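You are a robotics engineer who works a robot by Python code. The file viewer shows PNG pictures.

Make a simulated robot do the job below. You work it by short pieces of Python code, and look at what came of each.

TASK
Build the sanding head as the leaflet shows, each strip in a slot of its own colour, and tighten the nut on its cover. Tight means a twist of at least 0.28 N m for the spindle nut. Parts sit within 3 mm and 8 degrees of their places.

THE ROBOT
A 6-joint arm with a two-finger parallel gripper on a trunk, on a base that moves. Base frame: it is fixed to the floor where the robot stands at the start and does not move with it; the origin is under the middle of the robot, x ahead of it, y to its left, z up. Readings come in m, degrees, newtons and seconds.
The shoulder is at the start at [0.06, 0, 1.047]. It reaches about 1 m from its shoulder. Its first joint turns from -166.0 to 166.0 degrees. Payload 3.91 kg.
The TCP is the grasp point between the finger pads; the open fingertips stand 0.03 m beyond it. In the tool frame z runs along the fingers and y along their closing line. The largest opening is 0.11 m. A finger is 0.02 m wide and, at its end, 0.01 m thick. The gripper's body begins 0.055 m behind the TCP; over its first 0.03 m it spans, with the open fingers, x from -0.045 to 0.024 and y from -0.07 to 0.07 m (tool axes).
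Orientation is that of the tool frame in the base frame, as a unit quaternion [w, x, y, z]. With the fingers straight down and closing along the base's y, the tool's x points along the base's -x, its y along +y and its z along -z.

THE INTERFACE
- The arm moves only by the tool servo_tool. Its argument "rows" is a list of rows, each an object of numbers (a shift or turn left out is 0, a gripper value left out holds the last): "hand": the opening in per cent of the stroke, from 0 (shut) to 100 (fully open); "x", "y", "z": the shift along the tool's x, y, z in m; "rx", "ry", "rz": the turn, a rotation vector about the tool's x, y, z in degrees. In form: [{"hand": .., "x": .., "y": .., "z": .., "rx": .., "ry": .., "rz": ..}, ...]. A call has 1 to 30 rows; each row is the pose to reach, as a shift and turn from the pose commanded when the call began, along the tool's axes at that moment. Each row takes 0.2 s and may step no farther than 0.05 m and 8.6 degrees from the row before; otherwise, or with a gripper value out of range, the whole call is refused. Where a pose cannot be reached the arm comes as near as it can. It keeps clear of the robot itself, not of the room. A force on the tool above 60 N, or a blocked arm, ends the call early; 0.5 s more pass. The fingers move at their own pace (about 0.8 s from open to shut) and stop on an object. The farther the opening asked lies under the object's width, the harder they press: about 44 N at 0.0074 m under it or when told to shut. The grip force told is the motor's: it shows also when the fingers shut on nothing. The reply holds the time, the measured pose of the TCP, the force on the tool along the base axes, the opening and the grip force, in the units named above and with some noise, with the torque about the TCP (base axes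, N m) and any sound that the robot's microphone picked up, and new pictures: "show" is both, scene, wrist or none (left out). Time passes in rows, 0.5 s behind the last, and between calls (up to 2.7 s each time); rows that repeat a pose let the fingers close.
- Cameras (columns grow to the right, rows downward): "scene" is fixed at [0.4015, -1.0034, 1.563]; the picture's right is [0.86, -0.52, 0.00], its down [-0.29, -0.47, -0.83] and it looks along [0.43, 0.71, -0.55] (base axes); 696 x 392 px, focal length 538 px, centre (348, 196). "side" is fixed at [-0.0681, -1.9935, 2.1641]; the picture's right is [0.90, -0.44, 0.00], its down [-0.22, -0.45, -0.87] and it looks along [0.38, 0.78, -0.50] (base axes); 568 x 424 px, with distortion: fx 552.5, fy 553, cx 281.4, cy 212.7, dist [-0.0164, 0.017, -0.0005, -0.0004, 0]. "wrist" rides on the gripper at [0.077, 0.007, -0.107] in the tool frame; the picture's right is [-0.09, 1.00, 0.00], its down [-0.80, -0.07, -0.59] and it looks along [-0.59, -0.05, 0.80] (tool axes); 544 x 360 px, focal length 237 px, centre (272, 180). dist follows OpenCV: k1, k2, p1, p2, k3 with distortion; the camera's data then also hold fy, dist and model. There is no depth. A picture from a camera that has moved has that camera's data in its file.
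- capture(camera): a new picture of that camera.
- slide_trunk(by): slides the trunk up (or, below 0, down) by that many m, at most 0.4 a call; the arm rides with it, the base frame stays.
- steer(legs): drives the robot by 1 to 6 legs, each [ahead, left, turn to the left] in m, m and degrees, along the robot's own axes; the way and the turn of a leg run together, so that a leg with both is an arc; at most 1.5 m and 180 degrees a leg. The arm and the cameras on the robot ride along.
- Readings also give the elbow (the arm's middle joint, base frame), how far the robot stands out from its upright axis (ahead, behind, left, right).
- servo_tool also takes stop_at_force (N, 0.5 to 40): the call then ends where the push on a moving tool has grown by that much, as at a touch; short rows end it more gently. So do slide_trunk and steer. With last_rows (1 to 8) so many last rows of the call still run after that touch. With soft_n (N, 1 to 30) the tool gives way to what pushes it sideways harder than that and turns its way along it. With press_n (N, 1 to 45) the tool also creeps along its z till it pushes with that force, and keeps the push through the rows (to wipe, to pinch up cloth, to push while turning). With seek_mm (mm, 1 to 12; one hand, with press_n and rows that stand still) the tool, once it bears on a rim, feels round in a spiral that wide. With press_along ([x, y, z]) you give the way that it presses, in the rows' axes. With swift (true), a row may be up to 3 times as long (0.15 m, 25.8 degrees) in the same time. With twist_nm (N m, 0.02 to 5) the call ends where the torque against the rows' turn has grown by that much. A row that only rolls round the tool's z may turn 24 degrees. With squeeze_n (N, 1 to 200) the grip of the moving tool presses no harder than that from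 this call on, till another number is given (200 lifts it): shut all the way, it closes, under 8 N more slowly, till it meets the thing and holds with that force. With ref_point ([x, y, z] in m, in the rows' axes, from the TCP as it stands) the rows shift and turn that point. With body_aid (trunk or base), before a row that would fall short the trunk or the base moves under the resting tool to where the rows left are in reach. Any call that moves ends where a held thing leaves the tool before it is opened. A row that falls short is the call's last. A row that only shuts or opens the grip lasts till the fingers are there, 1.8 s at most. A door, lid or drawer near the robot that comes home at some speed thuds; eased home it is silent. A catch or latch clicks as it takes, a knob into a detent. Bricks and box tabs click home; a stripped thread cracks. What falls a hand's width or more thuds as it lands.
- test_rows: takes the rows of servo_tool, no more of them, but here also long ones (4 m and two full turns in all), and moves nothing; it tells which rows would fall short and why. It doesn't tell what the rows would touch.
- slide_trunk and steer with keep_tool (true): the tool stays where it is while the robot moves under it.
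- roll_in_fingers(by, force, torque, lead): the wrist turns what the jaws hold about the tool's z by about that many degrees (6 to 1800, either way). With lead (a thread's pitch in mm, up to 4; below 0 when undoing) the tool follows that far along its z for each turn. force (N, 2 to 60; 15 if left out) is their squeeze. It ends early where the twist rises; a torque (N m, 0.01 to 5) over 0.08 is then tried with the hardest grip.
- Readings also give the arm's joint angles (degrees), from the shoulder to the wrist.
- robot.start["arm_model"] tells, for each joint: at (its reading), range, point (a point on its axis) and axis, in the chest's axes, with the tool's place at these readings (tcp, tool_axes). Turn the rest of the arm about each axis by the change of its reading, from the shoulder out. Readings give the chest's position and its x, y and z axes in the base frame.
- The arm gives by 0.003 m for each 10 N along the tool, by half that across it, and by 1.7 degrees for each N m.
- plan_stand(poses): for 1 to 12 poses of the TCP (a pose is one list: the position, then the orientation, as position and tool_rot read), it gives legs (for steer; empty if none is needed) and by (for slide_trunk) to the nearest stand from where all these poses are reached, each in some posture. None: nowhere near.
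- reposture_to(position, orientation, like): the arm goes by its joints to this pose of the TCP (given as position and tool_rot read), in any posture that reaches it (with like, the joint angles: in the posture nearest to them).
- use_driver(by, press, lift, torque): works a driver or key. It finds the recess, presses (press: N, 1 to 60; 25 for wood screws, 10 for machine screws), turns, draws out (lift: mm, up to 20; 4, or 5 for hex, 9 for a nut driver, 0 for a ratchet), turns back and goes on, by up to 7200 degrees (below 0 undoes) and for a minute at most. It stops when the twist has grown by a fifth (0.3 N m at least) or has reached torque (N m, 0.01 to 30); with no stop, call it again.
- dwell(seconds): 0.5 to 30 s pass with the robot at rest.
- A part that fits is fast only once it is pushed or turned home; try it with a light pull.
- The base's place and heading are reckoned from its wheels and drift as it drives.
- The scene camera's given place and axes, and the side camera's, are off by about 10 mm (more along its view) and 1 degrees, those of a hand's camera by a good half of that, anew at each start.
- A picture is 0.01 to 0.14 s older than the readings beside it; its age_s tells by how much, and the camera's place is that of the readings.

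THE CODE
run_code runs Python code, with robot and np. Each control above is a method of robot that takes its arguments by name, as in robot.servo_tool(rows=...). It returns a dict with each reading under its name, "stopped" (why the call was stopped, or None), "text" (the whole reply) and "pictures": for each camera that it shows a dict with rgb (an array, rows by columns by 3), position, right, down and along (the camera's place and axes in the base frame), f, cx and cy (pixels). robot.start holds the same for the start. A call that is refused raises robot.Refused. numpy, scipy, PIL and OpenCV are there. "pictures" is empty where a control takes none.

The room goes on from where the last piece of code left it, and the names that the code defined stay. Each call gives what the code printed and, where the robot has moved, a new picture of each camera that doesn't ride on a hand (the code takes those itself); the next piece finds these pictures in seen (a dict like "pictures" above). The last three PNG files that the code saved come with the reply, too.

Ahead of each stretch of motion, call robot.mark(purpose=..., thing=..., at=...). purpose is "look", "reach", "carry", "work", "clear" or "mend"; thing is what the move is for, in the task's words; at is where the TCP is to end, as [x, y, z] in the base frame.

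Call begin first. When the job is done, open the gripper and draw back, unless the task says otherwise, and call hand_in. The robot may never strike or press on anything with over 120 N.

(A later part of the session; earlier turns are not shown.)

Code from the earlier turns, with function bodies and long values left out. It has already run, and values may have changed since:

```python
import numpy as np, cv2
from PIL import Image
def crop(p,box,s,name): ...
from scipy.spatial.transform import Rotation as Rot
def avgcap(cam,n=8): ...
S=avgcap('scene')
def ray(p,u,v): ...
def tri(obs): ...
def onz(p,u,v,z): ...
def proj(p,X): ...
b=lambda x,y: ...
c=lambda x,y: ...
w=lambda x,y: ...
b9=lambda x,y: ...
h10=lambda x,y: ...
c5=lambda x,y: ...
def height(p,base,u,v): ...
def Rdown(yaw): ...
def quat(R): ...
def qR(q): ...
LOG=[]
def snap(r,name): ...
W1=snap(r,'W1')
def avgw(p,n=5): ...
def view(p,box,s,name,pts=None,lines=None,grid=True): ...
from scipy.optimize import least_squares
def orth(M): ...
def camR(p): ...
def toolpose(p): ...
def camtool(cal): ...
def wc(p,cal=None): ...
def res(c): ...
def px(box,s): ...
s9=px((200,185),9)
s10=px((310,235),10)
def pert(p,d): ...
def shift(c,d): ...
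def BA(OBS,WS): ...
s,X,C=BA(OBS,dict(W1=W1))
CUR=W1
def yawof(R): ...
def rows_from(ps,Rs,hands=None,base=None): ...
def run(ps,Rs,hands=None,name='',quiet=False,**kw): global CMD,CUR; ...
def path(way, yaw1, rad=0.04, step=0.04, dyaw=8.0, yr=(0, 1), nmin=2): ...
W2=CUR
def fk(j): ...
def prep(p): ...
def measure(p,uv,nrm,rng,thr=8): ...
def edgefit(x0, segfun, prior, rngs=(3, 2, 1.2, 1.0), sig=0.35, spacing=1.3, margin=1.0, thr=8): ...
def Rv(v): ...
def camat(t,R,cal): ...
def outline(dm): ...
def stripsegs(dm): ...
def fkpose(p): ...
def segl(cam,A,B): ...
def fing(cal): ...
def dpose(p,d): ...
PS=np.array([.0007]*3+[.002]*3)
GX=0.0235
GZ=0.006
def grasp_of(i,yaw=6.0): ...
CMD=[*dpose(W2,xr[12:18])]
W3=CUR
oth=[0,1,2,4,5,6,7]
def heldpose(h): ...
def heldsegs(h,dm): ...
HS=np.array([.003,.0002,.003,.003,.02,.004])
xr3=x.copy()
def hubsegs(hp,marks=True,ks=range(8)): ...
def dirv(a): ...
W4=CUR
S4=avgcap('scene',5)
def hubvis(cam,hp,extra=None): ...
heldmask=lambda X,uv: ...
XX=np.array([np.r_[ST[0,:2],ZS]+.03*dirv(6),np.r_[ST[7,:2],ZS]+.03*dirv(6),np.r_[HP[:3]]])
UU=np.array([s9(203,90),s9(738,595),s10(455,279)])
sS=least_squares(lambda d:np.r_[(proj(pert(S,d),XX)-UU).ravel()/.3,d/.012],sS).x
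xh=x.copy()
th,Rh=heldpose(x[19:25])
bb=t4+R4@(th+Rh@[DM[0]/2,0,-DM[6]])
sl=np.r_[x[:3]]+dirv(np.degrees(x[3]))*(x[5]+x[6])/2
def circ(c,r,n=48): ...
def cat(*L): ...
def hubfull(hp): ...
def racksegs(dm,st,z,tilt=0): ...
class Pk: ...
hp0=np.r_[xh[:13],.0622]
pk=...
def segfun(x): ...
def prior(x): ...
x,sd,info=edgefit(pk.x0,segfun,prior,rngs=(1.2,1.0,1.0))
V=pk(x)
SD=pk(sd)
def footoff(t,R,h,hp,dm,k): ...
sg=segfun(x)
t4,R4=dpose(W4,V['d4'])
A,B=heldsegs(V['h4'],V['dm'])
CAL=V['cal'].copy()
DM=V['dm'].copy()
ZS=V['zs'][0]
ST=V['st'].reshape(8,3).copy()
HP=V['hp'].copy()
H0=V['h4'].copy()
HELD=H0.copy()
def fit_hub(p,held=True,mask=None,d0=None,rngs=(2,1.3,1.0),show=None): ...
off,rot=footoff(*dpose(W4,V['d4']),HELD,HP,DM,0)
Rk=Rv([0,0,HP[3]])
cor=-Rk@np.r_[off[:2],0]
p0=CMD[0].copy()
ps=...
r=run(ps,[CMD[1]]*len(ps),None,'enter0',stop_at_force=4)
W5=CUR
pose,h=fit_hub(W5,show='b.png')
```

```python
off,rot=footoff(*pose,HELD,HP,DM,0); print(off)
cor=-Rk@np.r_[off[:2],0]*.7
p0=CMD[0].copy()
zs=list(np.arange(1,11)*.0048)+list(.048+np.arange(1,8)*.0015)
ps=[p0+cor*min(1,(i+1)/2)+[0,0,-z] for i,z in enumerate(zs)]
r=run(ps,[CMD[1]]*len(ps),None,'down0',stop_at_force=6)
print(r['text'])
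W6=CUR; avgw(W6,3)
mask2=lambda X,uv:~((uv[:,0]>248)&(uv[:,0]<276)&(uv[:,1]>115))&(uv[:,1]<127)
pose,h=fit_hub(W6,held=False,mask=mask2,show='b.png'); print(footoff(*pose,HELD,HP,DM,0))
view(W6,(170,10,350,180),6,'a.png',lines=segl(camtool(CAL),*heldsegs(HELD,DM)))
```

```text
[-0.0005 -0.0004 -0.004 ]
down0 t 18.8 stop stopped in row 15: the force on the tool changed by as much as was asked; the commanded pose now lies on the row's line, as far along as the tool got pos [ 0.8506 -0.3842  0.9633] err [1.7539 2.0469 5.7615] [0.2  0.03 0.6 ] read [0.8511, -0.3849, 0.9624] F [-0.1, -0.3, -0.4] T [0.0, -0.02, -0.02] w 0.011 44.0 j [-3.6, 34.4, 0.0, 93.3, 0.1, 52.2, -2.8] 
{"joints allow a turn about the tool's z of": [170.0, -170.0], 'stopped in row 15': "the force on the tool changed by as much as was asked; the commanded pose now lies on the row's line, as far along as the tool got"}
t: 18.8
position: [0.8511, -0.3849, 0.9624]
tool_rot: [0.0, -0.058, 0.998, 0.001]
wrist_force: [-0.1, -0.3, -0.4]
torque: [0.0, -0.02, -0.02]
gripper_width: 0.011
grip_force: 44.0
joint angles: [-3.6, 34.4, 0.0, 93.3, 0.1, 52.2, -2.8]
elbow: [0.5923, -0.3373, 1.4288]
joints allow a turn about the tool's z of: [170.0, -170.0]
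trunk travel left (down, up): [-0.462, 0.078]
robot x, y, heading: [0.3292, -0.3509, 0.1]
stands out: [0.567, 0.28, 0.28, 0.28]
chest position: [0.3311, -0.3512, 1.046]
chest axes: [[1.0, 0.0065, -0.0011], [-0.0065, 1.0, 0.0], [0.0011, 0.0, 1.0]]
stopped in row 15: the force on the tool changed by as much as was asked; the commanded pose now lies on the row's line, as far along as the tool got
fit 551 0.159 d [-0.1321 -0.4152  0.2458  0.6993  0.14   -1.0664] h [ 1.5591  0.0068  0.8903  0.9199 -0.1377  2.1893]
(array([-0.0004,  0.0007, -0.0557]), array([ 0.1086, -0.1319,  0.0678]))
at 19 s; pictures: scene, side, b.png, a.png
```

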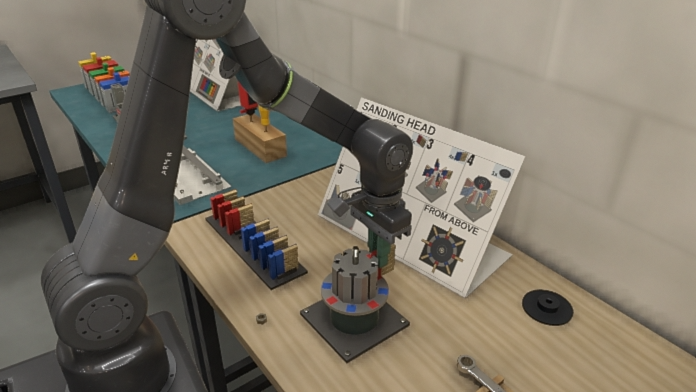

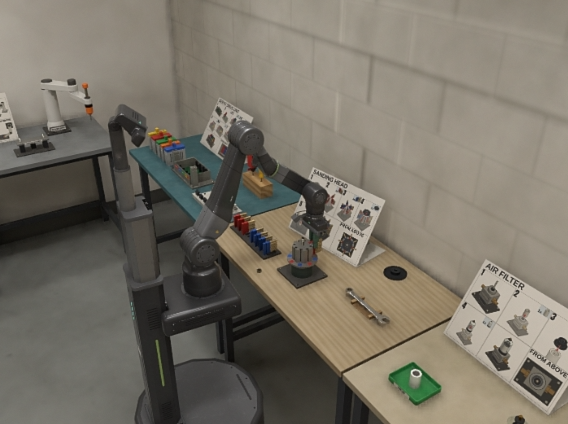

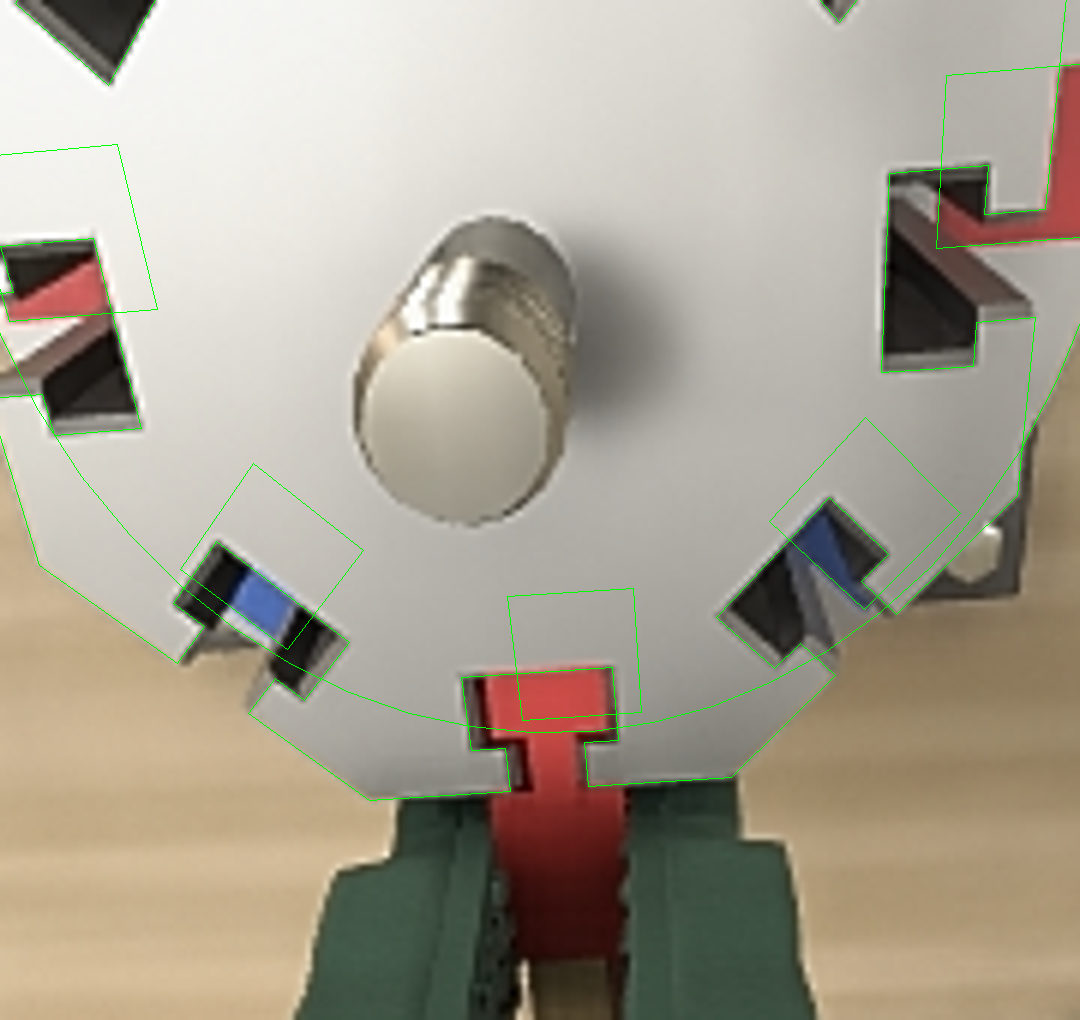

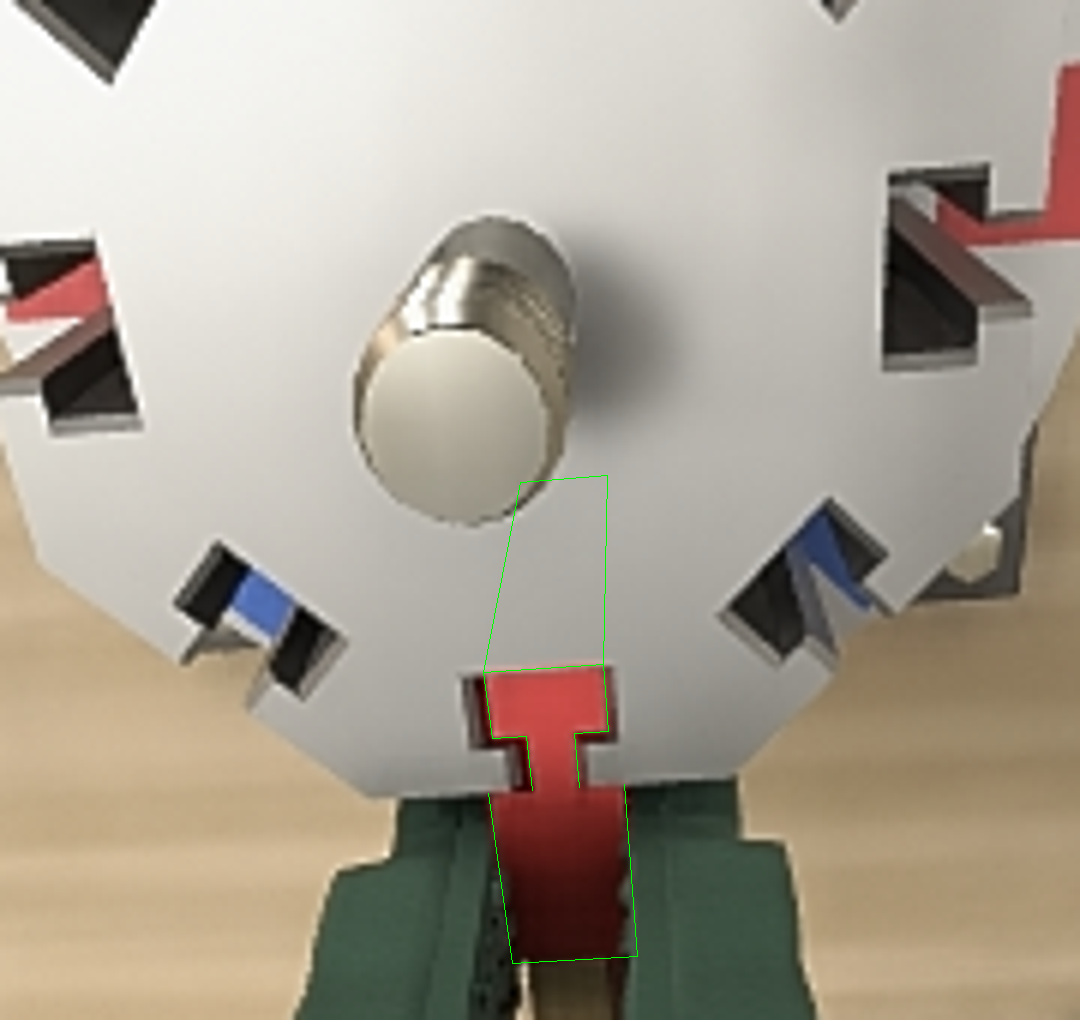

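```python
CMD=[np.r_[(p0+cor)[:2],pose[0][2]+.001],Rdown(6.0)]; YAW=6.0
def run(ps,Rs,hands=None,name='',**kw):
    global CUR,CMD
    r=robot.servo_tool(rows=rows_from(ps,Rs,hands),show='wrist',**kw)
    CUR=snap(r,name); t,R=fkpose(CUR)
    CMD=[np.array(ps[-1],float),Rs[-1]]
    if r['stopped'] or 'press_n' in kw: CMD[0][2]=t[2]+.001   # stops are used on upright lines only
    CUR['cmd']=[CMD[0].copy(),CMD[1]]
    print(name,'t',r['t'],'| stop',r['stopped'],'| pos',t,'err',((t-CMD[0])*1000).round(1),Rot.from_matrix(R@CMD[1].T).as_rotvec(degrees=True).round(2),'F',r['wrist_force'],'T',r['torque'],'w',r['gripper_width'],r['grip_force'],'j',r['joint angles'],'trunk',r['trunk travel left (down, up)'][1])
    ex={k:v for k,v in r.items() if k not in robot.start and not k.startswith(('joints allow','stopped'))}
    if ex: print(ex)
    return r
def path(way,yaw1,rad=0.05,step=0.042,dyaw=8.3,ys=(0,0),ramp=2.0):
    # rounded polyline; the turn runs from ys[0] m after the start to ys[1] m before the end
    P=[CMD[0]]+[np.array(w,float) for w in way]; Q=[P[0]]; rad=np.broadcast_to(rad,max(len(P)-2,1))
    for i in range(1,len(P)-1):
        a,b_=P[i-1]-P[i],P[i+1]-P[i]; la,lb=np.linalg.norm(a),np.linalg.norm(b_)
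        A=P[i]+a/la*min(rad[i-1],la*(.5 if i>1 else .95)); B=P[i]+b_/lb*min(rad[i-1],lb*(.5 if i<len(P)-2 else .95))
        Q+=[(1-t)**2*A+2*t*(1-t)*P[i]+t*t*B for t in np.linspace(0,1,16)]
    Q=np.array(Q+[P[-1]]); sl=np.r_[0,np.cumsum(np.linalg.norm(np.diff(Q,axis=0),axis=1)+1e-12)]
    ss=np.linspace(0,sl[-1],400); u=np.clip((ss-ys[0])/(sl[-1]-ys[0]-ys[1]),0,1); a=.12; v=1/(1-a)
    yy=YAW+(yaw1-YAW)*np.where(u<a,v*u*u/(2*a),np.where(u>1-a,1-v*(1-u)**2/(2*a),v*(u-a/2)))
    tau=np.r_[0,np.cumsum(((np.diff(ss)/step)**4+(np.diff(yy)/dyaw)**4)**.25)]
    n=int(np.ceil(tau[-1]+ramp)); t=np.arange(1,n+1)/n; a=min(ramp/n,.5); v=1/(1-a)
    tt=tau[-1]*np.where(t<a,v*t*t/(2*a),np.where(t>1-a,1-v*(1-t)**2/(2*a),v*(t-a/2)))
    s_=np.interp(tt,tau,ss); y=np.interp(tt,tau,yy)
    return list(np.array([np.interp(s_,sl,Q[:,k]) for k in range(3)]).T),[Rdown(v) for v in y]
ER=np.array([.0015,.0005,.0007]); EH=np.array([.0022,.0026,-.0015]); EY=0.4
def release():
    robot.mark(purpose='clear',thing='strip',at=(CMD[0]+[0,0,.06]).tolist())
    return run([CMD[0]],[CMD[1]],[23],'open')
def pick(i,zt=1.04):
    global YAW
    col='red strip' if i<4 else 'blue strip'
    g=np.r_[ST[i,:2],ZS+.0068]+.025*dirv(6.2); gc=g-ER
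    robot.mark(purpose='reach',thing=col,at=g.tolist())
    ps,Rs=path([np.r_[CMD[0][:2],zt],gc+[0,0,.10],gc],6.2-EY,rad=[.035,.045],ys=(.045,.06),ramp=2.5)
    assert len(ps)<=30,len(ps)
    r=run(ps,Rs,None,'at%d'%i); YAW=6.2-EY
    e=fkpose(CUR)[0]-g; print('off',e*1000)
    assert r['stopped'] is None and np.abs(e).max()<.003 and np.linalg.norm(r['wrist_force'])<4
    r=run([CMD[0]],[CMD[1]],[0],'grip%d'%i)
    assert .009<r['gripper_width']<.013
r=release()
assert r['gripper_width']>.02
pick(2)
view(CUR,(170,10,350,180),6,'a.png',lines=segl(camtool(CAL),*heldsegs(HELD,DM)))
```

```text
open t 19.6 | stop None | pos [ 0.8498 -0.3836  0.9628] err [ 1.   2.7 -2.5] [ 0.13 -0.01  0.45] F [0.5, 0.2, 0.9] T [-0.02, 0.0, -0.01] w 0.0249 0.1 j [-3.5, 34.5, 0.0, 93.4, 0.1, 52.1, -2.8] trunk 0.078
{'mean force': [-0.2, -0.07, 0.54]}
at2 t 23.8 | stop None | pos [ 0.7119 -0.0221  0.8907] err [ 2.1 -0.7 -0.8] [ 0.21 -0.31  0.06] F [-0.2, -0.2, -0.1] T [-0.02, 0.02, -0.02] w 0.0249 0.2 j [-53.5, 42.1, 0.0, 96.5, -0.2, 41.1, 48.0] trunk 0.078
off [ 0.634  -1.1806 -1.4529]
grip2 t 24.6 | stop None | pos [ 0.7118 -0.0223  0.8899] err [ 2.  -0.9 -1.5] [ 0.13 -0.25  0.16] F [0.6, 0.5, 0.6] T [0.02, 0.01, -0.01] w 0.0109 43.7 j [-53.5, 42.2, 0.0, 96.5, -0.2, 41.1, 47.9] trunk 0.078
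{'mean force': [0.05, -0.17, 0.28]}
at 25 s; pictures: scene, side, a.png
```

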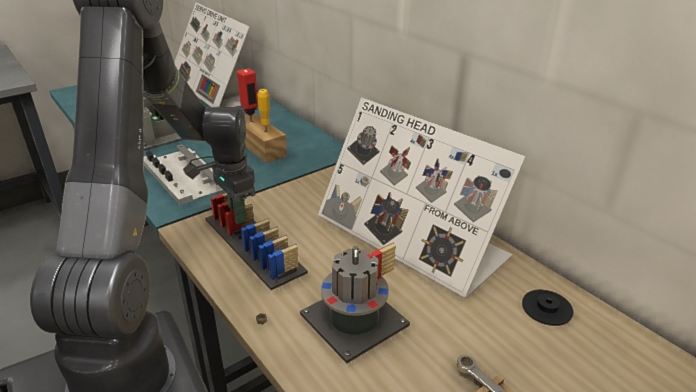

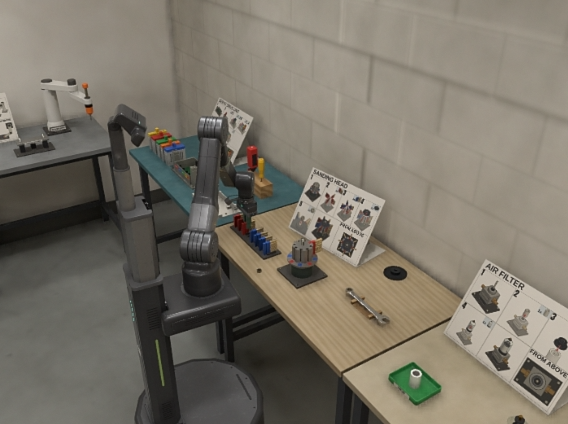

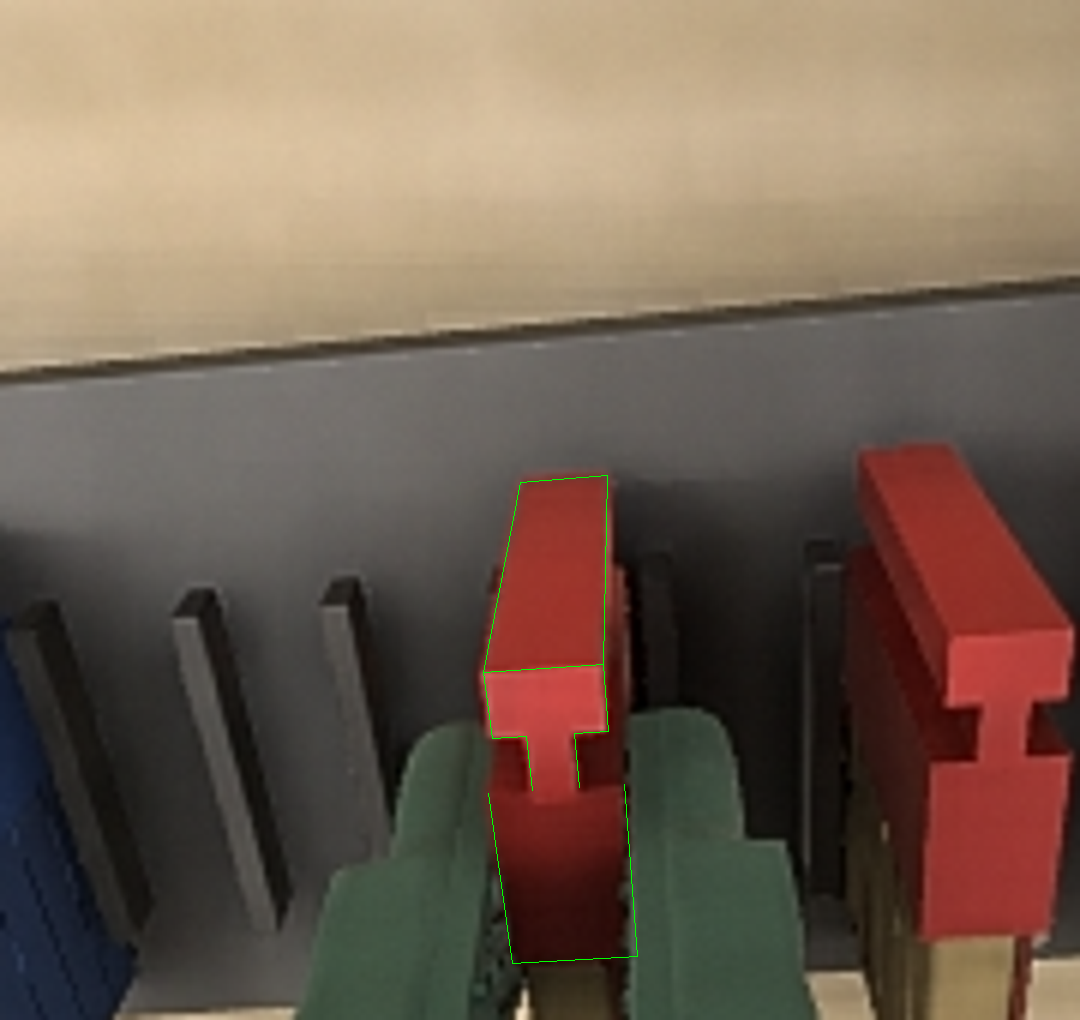

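```python
FILLED=[0]; INRACK=[0,1,4,5,6,7]
def fit_grip(p):
    global HELD
    avgw(p,2); ct=camtool(CAL)
    def segfun(x):
        out=[(p,ct,*heldsegs(x[6:12],DM),None)]
        if INRACK: out.append((p,camat(*dpose(p,x[:6]),CAL),*racksegs(DM,ST[INRACK],ZS,V['tilt'][0]),None))
        return out
    def prior(x):
        t,R=dpose(p,x[:6]); th,Rh=heldpose(x[6:])
        return np.r_[x[:6]/PS,(x[6:]-H0)/HS,((t+R@th)[2]-ZS)/.0002]
    h=H0.copy(); h[2]=fkpose(p)[0][2]-ZS-GZ
    x,sd,info=edgefit(np.r_[np.zeros(6),h],segfun,prior,rngs=(2.5,1.5,1.0))
    print('gripfit',info['n'],round(info['mad'],3),'d',x[:6]*1000,'h',x[6:]*1000); HELD=x[6:].copy()
def fillmask(cam,base):
    def m(X,uv):
        ok=base(X,uv); o=np.array(cam['position'])
        for k in FILLED:
            Rk=Rv([0,0,HP[3]+k*np.pi/4])
            for f in np.linspace(0,1,12):
                z=X[:,2]+f*(HP[2]-X[:,2]); Q=(X+(o-X)*((z-X[:,2])/(o[2]-X[:,2]))[:,None]-HP[:3])@Rk
                ok&=~((Q[:,0]>.025)&(Q[:,0]<.1)&(np.abs(Q[:,1])<.0085))
        return ok
    return m
def slot_tcp(k,dz):
    Rk=Rv([0,0,HP[3]+k*np.pi/4]); th,Rh=heldpose(HELD); R=Rdown(np.degrees(HP[3])+45*k)
    return HP[:3]+Rk[:,0]*(HP[5]+HP[6])/2+[0,0,dz]-R@(th+Rh@[DM[0]/2,0,-DM[6]])
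def carry(k,zt=None):
    global YAW,HELD,OFF
    col='blue strip' if k%2 else 'red strip'
    robot.mark(purpose='carry',thing=col,at=slot_tcp(k,-.056).tolist())
    tg=slot_tcp(k,.009)-EH; yaw=np.degrees(HP[3])+45*k-EY
    zt=zt or (1.085 if k<0 or k==4 else 1.06)
    ps,Rs=path([CMD[0]+[0,0,.16],np.r_[tg[:2],zt],tg],yaw,rad=[.11,zt-tg[2]-.012],ys=(.075,.02),ramp=2.0 if abs(k)==4 else 2.5,dyaw=8.5 if abs(k)==4 else 8.3)
    assert len(ps)<=30,len(ps)
    r=run(ps,Rs,None,'over%d'%k); YAW=yaw
    assert r['stopped'] is None
    look(k)
def look(k):
    global HELD,OFF,ROT
    avgw(CUR,3)
    pose,h=fit_hub(CUR,mask=fillmask(camat(*fkpose(CUR),CAL),heldmask),show='b.png',rngs=(3,2,1.3,1.0)); HELD=h.copy(); CUR['pose']=pose
    OFF,ROT=footoff(*pose,h,HP,DM,k); print('OFF',OFF*1000,ROT)
def insert(k):
    Rk=Rv([0,0,HP[3]+k*np.pi/4]); cor=-Rk@np.r_[OFF[:2],0]; p0=CMD[0].copy(); h=OFF[2]
    zs=[(h-.004)*.5,h-.004]+list(h+np.array([-.002,0,.002,.004,.007]))+list(h+.007+np.arange(1,10)*.0048)+list(h+.0502+np.array([.003,.005,.0065,.008,.0095,.011]))
    ps=[p0+cor*min(1,.7+.3*i)+[0,0,-z] for i,z in enumerate(zs)]
    r=run(ps,[CMD[1]]*len(ps),None,'in%d'%k,stop_at_force=5)
    avgw(CUR,2)
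    pose,_=fit_hub(CUR,held=False,mask=fillmask(camat(*fkpose(CUR),CAL),mask2)); CUR['pose']=pose; o,ro=footoff(*pose,HELD,HP,DM,k); print('END',o*1000,ro)
    view(CUR,(150,10,370,180),5,'a.png',lines=segl(camtool(CAL),*heldsegs(HELD,DM)))
    return o[2]<-.054
fit_grip(CUR)
carry(2)
```

```text
gripfit 1176 0.148 d [ 0.3897  0.2884  0.7646  0.5781 -2.4368 -0.7878] h [ 2.325   0.0145 -0.9483 -5.429   1.6254  3.2454]
over2 t 29.3 | stop None | pos [ 0.7921 -0.3357  1.0272] err [ 2.3  2.5 -1.4] [ 0.13 -0.    0.36] F [0.6, -0.1, -0.3] T [0.04, 0.04, 0.01] w 0.0109 43.7 j [-10.9, 22.1, 0.0, 99.4, 0.1, 58.5, -85.2] trunk 0.078
fit 614 0.162 d [ 0.6754 -1.289   0.3069 -0.6583  2.9944 -1.1602] h [ 2.4135  0.1552 -1.5056 -7.399  29.132  14.7596]
OFF [-2.9598 -0.144   9.8726] [ 0.5837  1.5583 -0.9466]
at 29 s; pictures: scene, side, b.png
```

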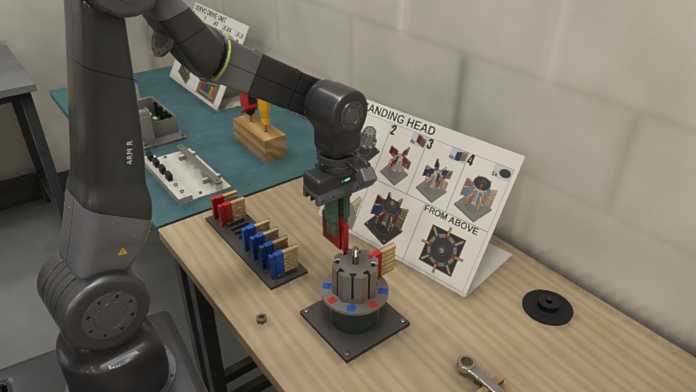

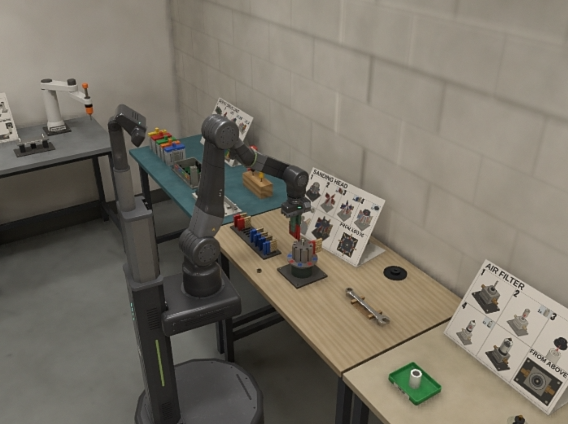

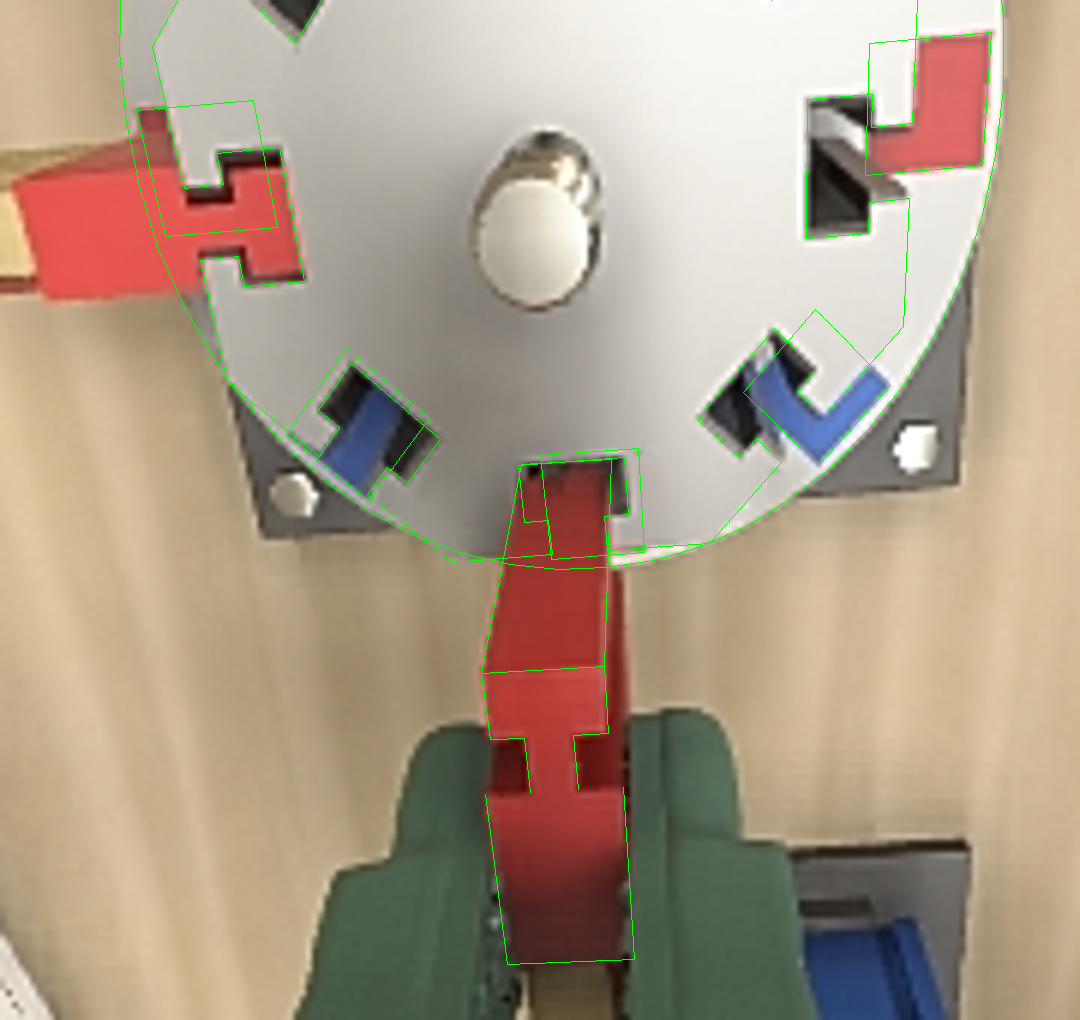

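```python
def fit_held(p):
    ct=camtool(CAL)
    x,sd,info=edgefit(HELD,lambda x:[(p,ct,*heldsegs(x,DM),None)],lambda x:(x-HELD)/[.0003,.0002,.0002,.004,.003,.004],rngs=(.8,.7))
    print('held',info['n'],round(info['mad'],3),x*1000); return x
def look(k):
    global HELD,OFF,ROT
    avgw(CUR,3); HELD=fit_held(CUR)
    pose,_=fit_hub(CUR,held=False,mask=fillmask(camat(*fkpose(CUR),CAL),lambda X,uv:~((uv[:,0]>252)&(uv[:,0]<274)&(uv[:,1]>84))&(uv[:,1]<125)),rngs=(3,2,1.3,1.0)); CUR['pose']=pose
    OFF,ROT=footoff(*pose,HELD,HP,DM,k); print('OFF',OFF*1000,ROT)
    view(CUR,(170,10,350,180),6,'b.png',lines=segl(camtool(CAL),*heldsegs(HELD,DM))+segl(camat(*pose,CAL),*hubsegs(HP,marks=False)))
HELD=np.array([2.325,0.0145,-0.9483,-5.429,1.6254,3.2454])/1000
look(2)
```

```text
held 148 0.284 [ 2.2323  0.0643 -0.9764 -2.764   1.3426 10.0383]
fit 440 0.152 d [ 0.682  -1.2979  0.2915 -0.6385  3.0322 -1.2661] h [ 2.2323  0.0643 -0.9764 -2.764   1.3426 10.0383]
OFF [-1.2486 -0.4918  9.3903] [ 0.3185 -0.0354 -0.6847]
at 29 s; pictures: b.png
```

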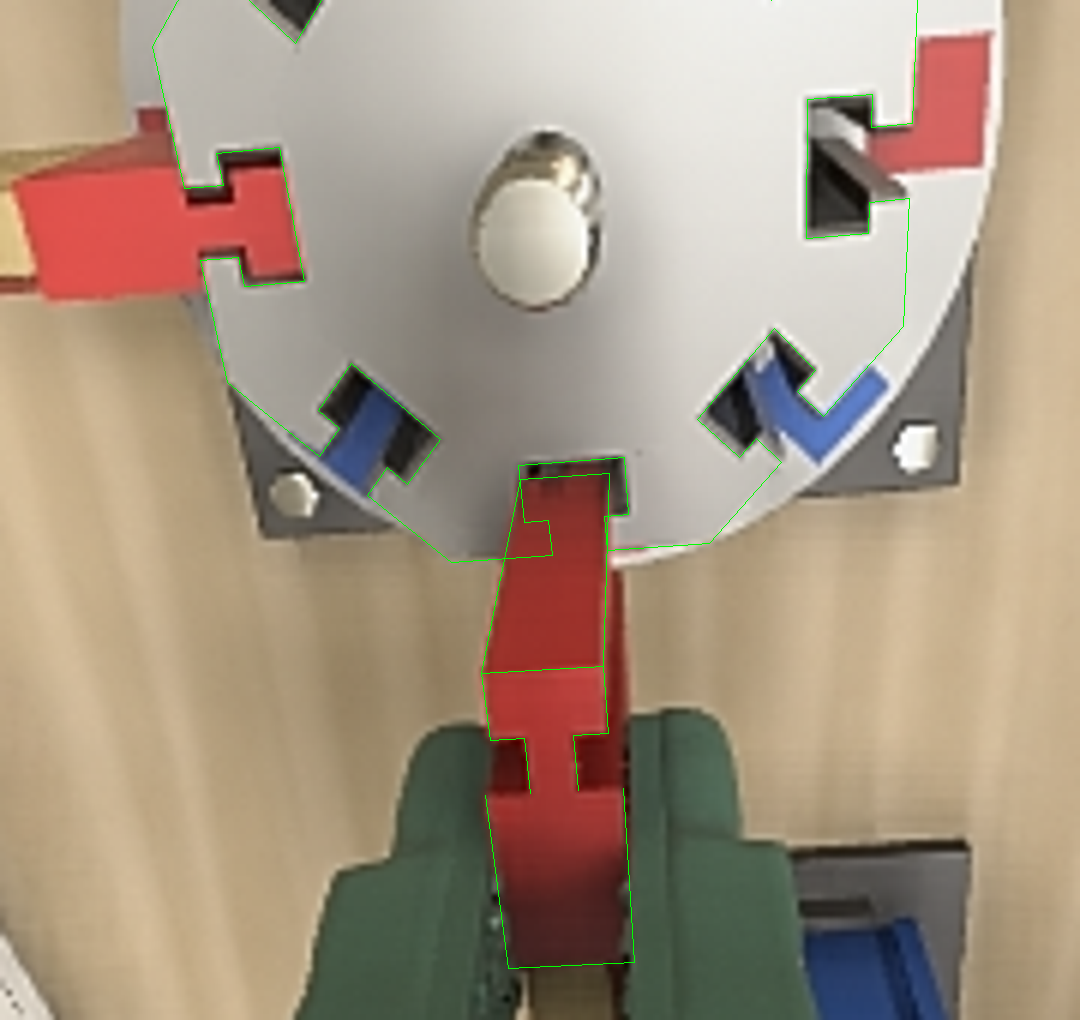

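```python
ok=insert(2); print(ok)
```

```text
in2 t 33.7 | stop stopped in row 19: the force on the tool changed by as much as was asked; the commanded pose now lies on the row's line, as far along as the tool got | pos [ 0.7904 -0.335   0.9615] err [ 1.1  1.9 -1. ] [0.17 0.11 0.28] F [-0.8, 0.5, 2.4] T [0.04, -0.01, 0.03] w 0.0109 43.4 j [-11.0, 28.8, 0.0, 103.7, 0.2, 47.6, -85.1] trunk 0.078
fit 455 0.224 d [ 0.9838 -0.7167  1.2668  0.5866  0.8679  0.9777] h [ 2.2323  0.0643 -0.9764 -2.764   1.3426 10.0383]
END [  0.2422   0.7728 -55.4007] [ 0.2935 -0.1457 -0.6376]
True
at 34 s; pictures: scene, side, a.png
```

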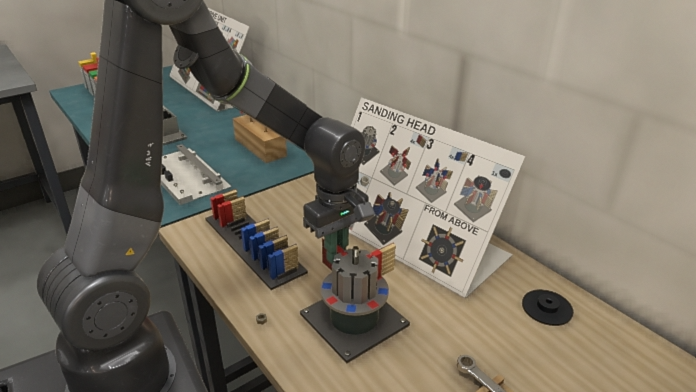

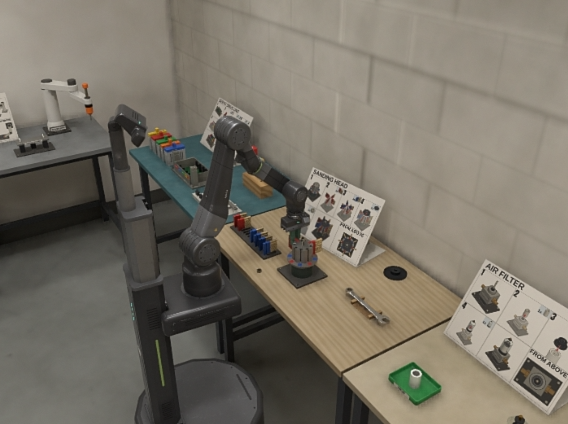

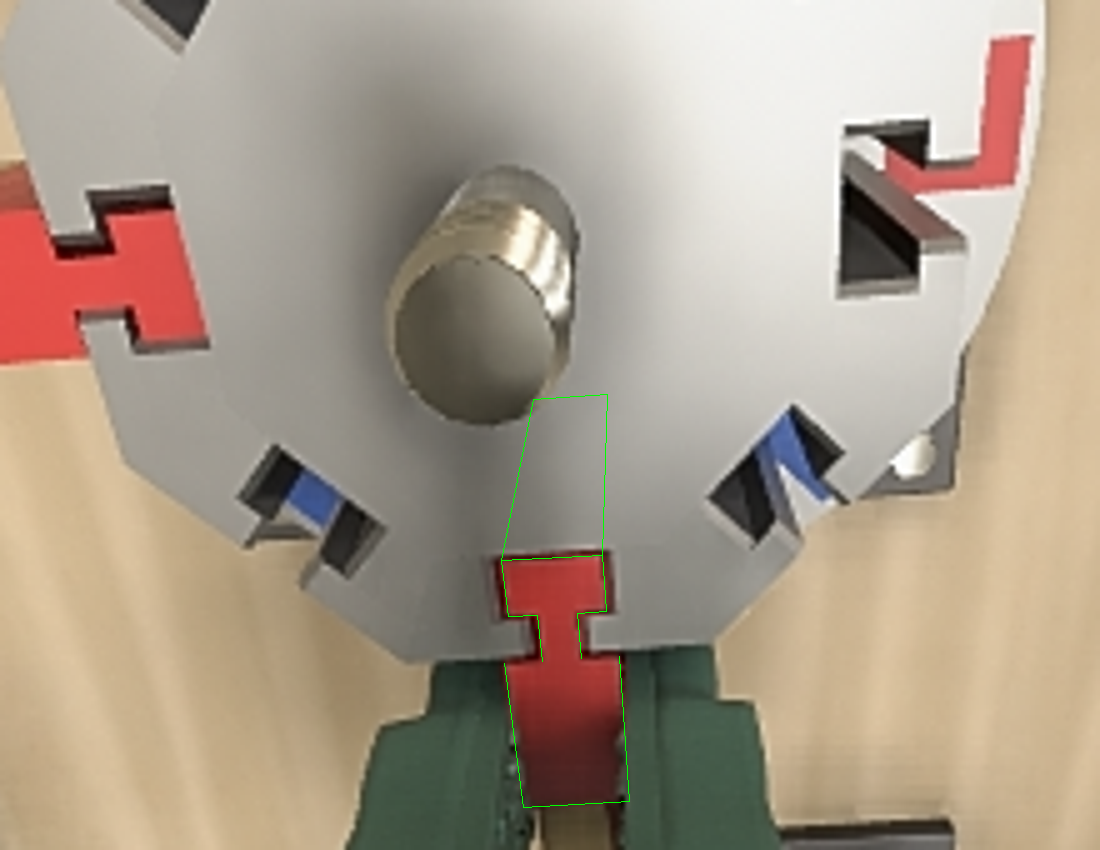

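```python
FILLED.append(2); ER=np.array([.002,-.0002,-.0003]); EH=np.array([.0022,.002,-.0012]); EY=0.3
r=release(); assert r['gripper_width']>.02
pick(1); INRACK.remove(1); fit_grip(CUR)
carry(-2,zt=1.078)
```

```text
open t 34.7 | stop None | pos [ 0.7909 -0.3356  0.9619] err [ 1.6  1.3 -0.6] [0.17 0.11 0.28] F [-0.1, 0.7, -0.2] T [0.01, 0.04, 0.04] w 0.025 0.0 j [-10.9, 28.8, 0.0, 103.6, 0.2, 47.7, -85.2] trunk 0.078
{'mean force': [-0.08, 0.03, 0.73]}
at1 t 38.8 | stop None | pos [0.7048 0.0184 0.8923] err [-0.3  1.5 -0.1] [0.24 0.1  0.1 ] F [0.2, 0.8, 0.5] T [-0.04, 0.02, -0.02] w 0.025 0.0 j [-56.9, 44.0, 0.0, 91.7, 0.3, 44.2, 50.9] trunk 0.078
off [-2.3345  1.6754  0.2042]
grip1 t 39.5 | stop None | pos [0.7051 0.018  0.8927] err [-0.1  1.1  0.3] [-0.11 -0.09  0.16] F [0.2, -3.2, 1.3] T [-0.1, 0.01, 0.02] w 0.011 43.9 j [-57.0, 44.0, 0.0, 91.7, -0.2, 44.4, 51.3] trunk 0.078
{'mean force': [-0.07, -0.46, 0.24]}
gripfit 722 0.149 d [ 0.1084 -0.0443  0.1598  0.7943 -0.7637 -0.3439] h [-0.3408  0.0284  1.4211  2.3483 16.8765  3.6039]
over-2 t 43.9 | stop None | pos [ 0.8043 -0.4416  1.0298] err [ 2.9  2.3 -0.9] [ 0.12 -0.22  0.36] F [-0.3, 0.6, 0.2] T [0.0, 0.0, -0.01] w 0.011 44.0 j [4.1, 24.3, 0.0, 95.7, 0.1, 59.8, 79.7] trunk 0.078
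held 127 0.401 [-0.3922  0.0637  1.432   3.8103 17.7578  3.705 ]
fit 432 0.154 d [ 0.4258  0.6528  0.4971 -0.0668 -0.3836  0.5681] h [-0.3922  0.0637  1.432   3.8103 17.7578  3.705 ]
OFF [-0.904   1.4351  9.8246] [ 0.0378  1.1076 -0.1124]
at 44 s; pictures: scene, side, b.png
```

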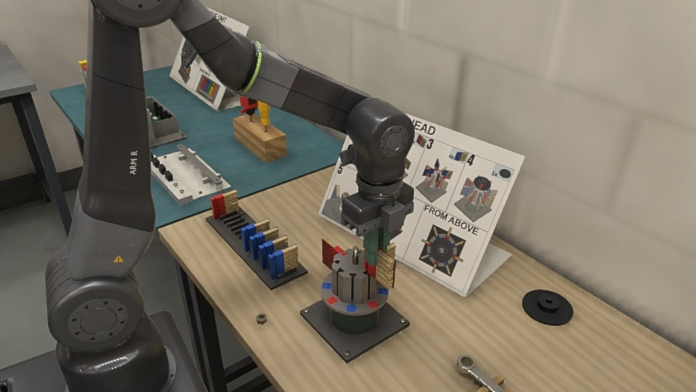

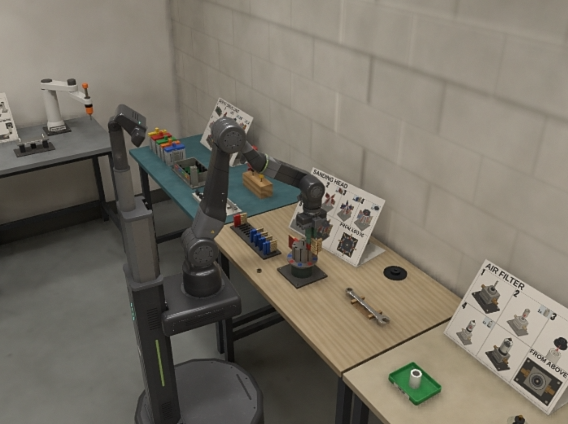

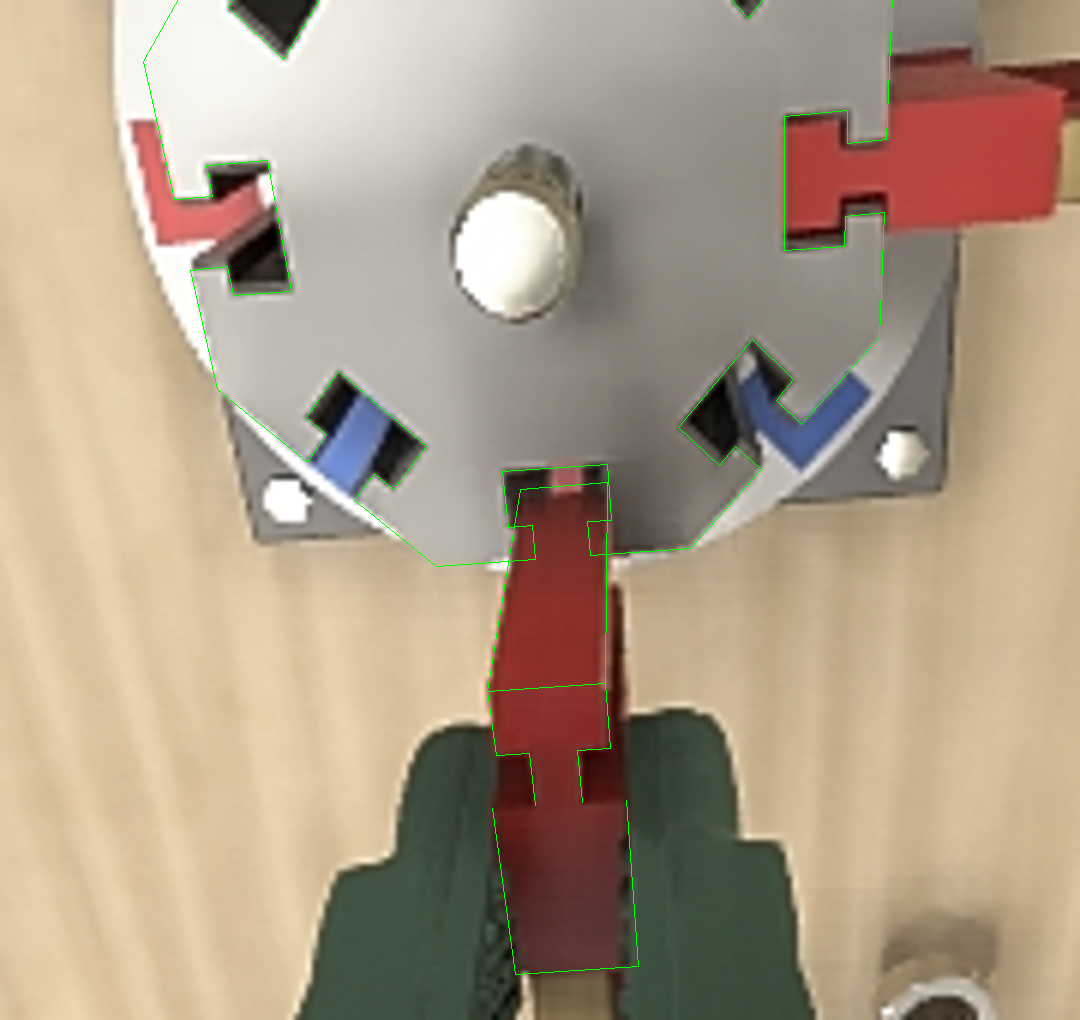

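```python
G=[p for p in LOG if p['name']=='grip1'][0]
ct=camtool(CAL)
for p in (G,CUR):
    h0=np.array([-.0003,0,.0012,0.002,0,.003])
    x,sd,info=edgefit(h0,lambda x:[(p,ct,*heldsegs(x,DM),None)],lambda x:(x-h0)/[.002,.0002,.0002,.004,.02,.004],rngs=(1.2,.8,.7)); print(x*1000,info['n'],info['mad'])
im=Image.new('RGB',(1440,720))
for i,(p,L) in enumerate([(G,None),(G,1),(CUR,None),(CUR,1)]):
    im.paste(view(p,(245,80,281,152),10,None,lines=segl(ct,*heldsegs(HELD,DM)) if L else None),(360*i,0))
im.save('a.png')
```

```text
[-0.2257  0.0347  1.177   5.4563 -0.6437  2.3127] 135 0.2705648527851346
[-0.2682  0.0637  1.1535  5.0642 -0.1095  3.3056] 133 0.33689536824540434
at 44 s; pictures: a.png
```

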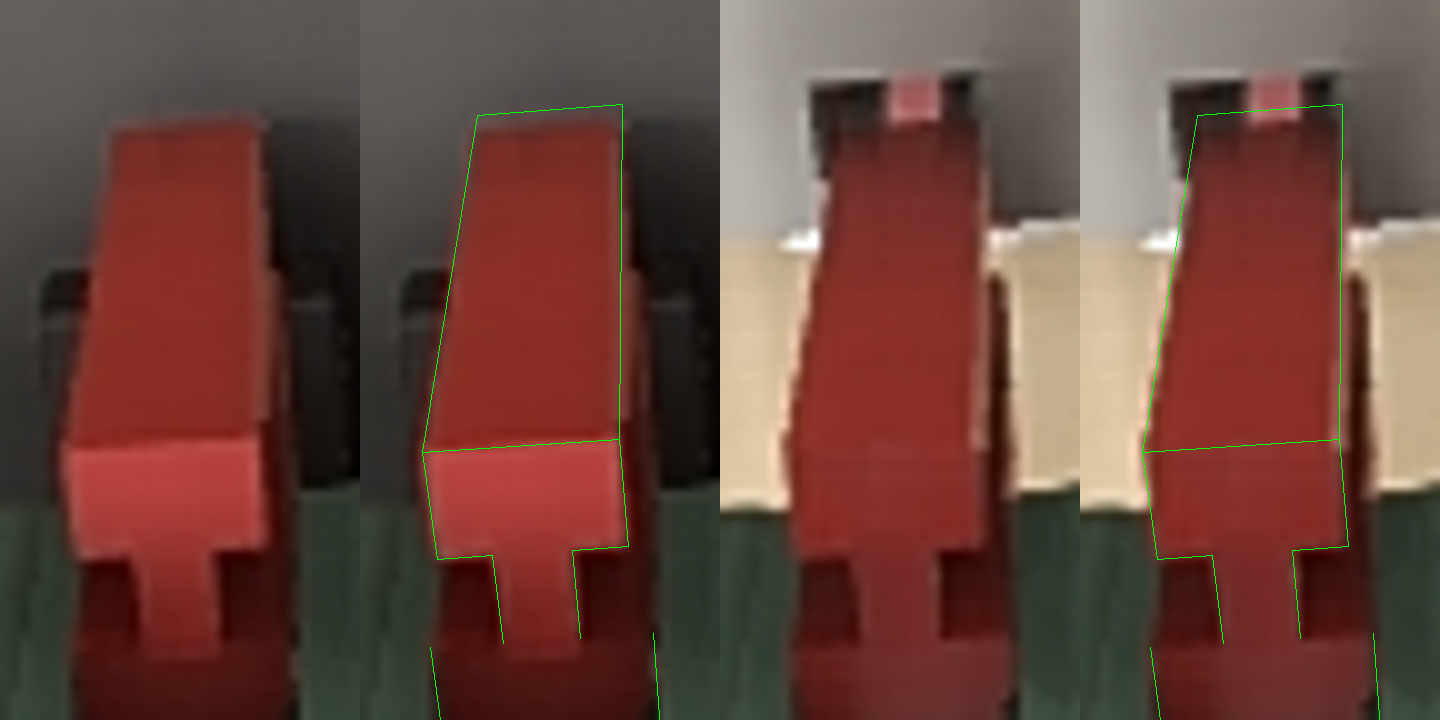

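```python
HELD=x.copy()
def fit_grip(p,i):
    global HELD
    avgw(p,2); ct=camtool(CAL)
    def segfun(x):
        out=[(p,ct,*heldsegs(x[6:12],DM),None)]
        if INRACK: out.append((p,camat(*dpose(p,x[:6]),CAL),*racksegs(DM,ST[INRACK],ZS,V['tilt'][0]),None))
        return out
    def prior(x):
        t,R=dpose(p,x[:6]); th,Rh=heldpose(x[6:]); pitch=Rot.from_matrix(Rv([0,0,-ST[i,2]])@R@Rh).as_rotvec()[1]
        return np.r_[x[:6]/PS,(x[6:]-H0)/HS,((t+R@th)[2]-ZS)/.0002,(pitch-V['tilt'][0])/.002]
    t,R=fkpose(p); h=H0.copy(); q=R.T@(np.r_[ST[i,:2],ZS]-t); h[0]=q[0]-GX; h[2]=q[2]-GZ
    x,sd,info=edgefit(np.r_[np.zeros(6),h],segfun,prior,rngs=(2,1.3,1.0))
    print('gripfit',info['n'],round(info['mad'],3),'d',x[:6]*1000,'h',x[6:]*1000); HELD=x[6:].copy()
look(-2)
assert np.abs(OFF[:2]).max()<.003
ok=insert(-2); print(ok)
```

```text
held 135 0.312 [-0.2464  0.0993  1.118   6.9627 -0.0815  4.1187]
fit 434 0.149 d [ 0.4234  0.6568  0.5016 -0.0968 -0.4049  0.5519] h [-0.2464  0.0993  1.118   6.9627 -0.0815  4.1187]
OFF [-0.0633  1.2925 10.1874] [-0.141   0.0835 -0.1392]
in-2 t 48.6 | stop stopped in row 21: the force on the tool changed by as much as was asked; the commanded pose now lies on the row's line, as far along as the tool got | pos [ 0.8019 -0.4426  0.9646] err [ 1.7  1.5 -1. ] [ 0.19 -0.13  0.29] F [-0.1, 1.6, -1.0] T [0.01, 0.02, -0.01] w 0.011 44.4 j [4.3, 30.5, 0.0, 100.0, 0.2, 49.4, 79.5] trunk 0.078
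fit 345 0.243 d [ 0.5412  0.2144  0.2033  3.1567 -7.7359  3.8717] h [-0.2464  0.0993  1.118   6.9627 -0.0815  4.1187]
END [  0.8666  -0.8334 -55.2199] [ 0.21    0.3057 -0.0266]
True
at 49 s; pictures: scene, side, b.png, a.png
```

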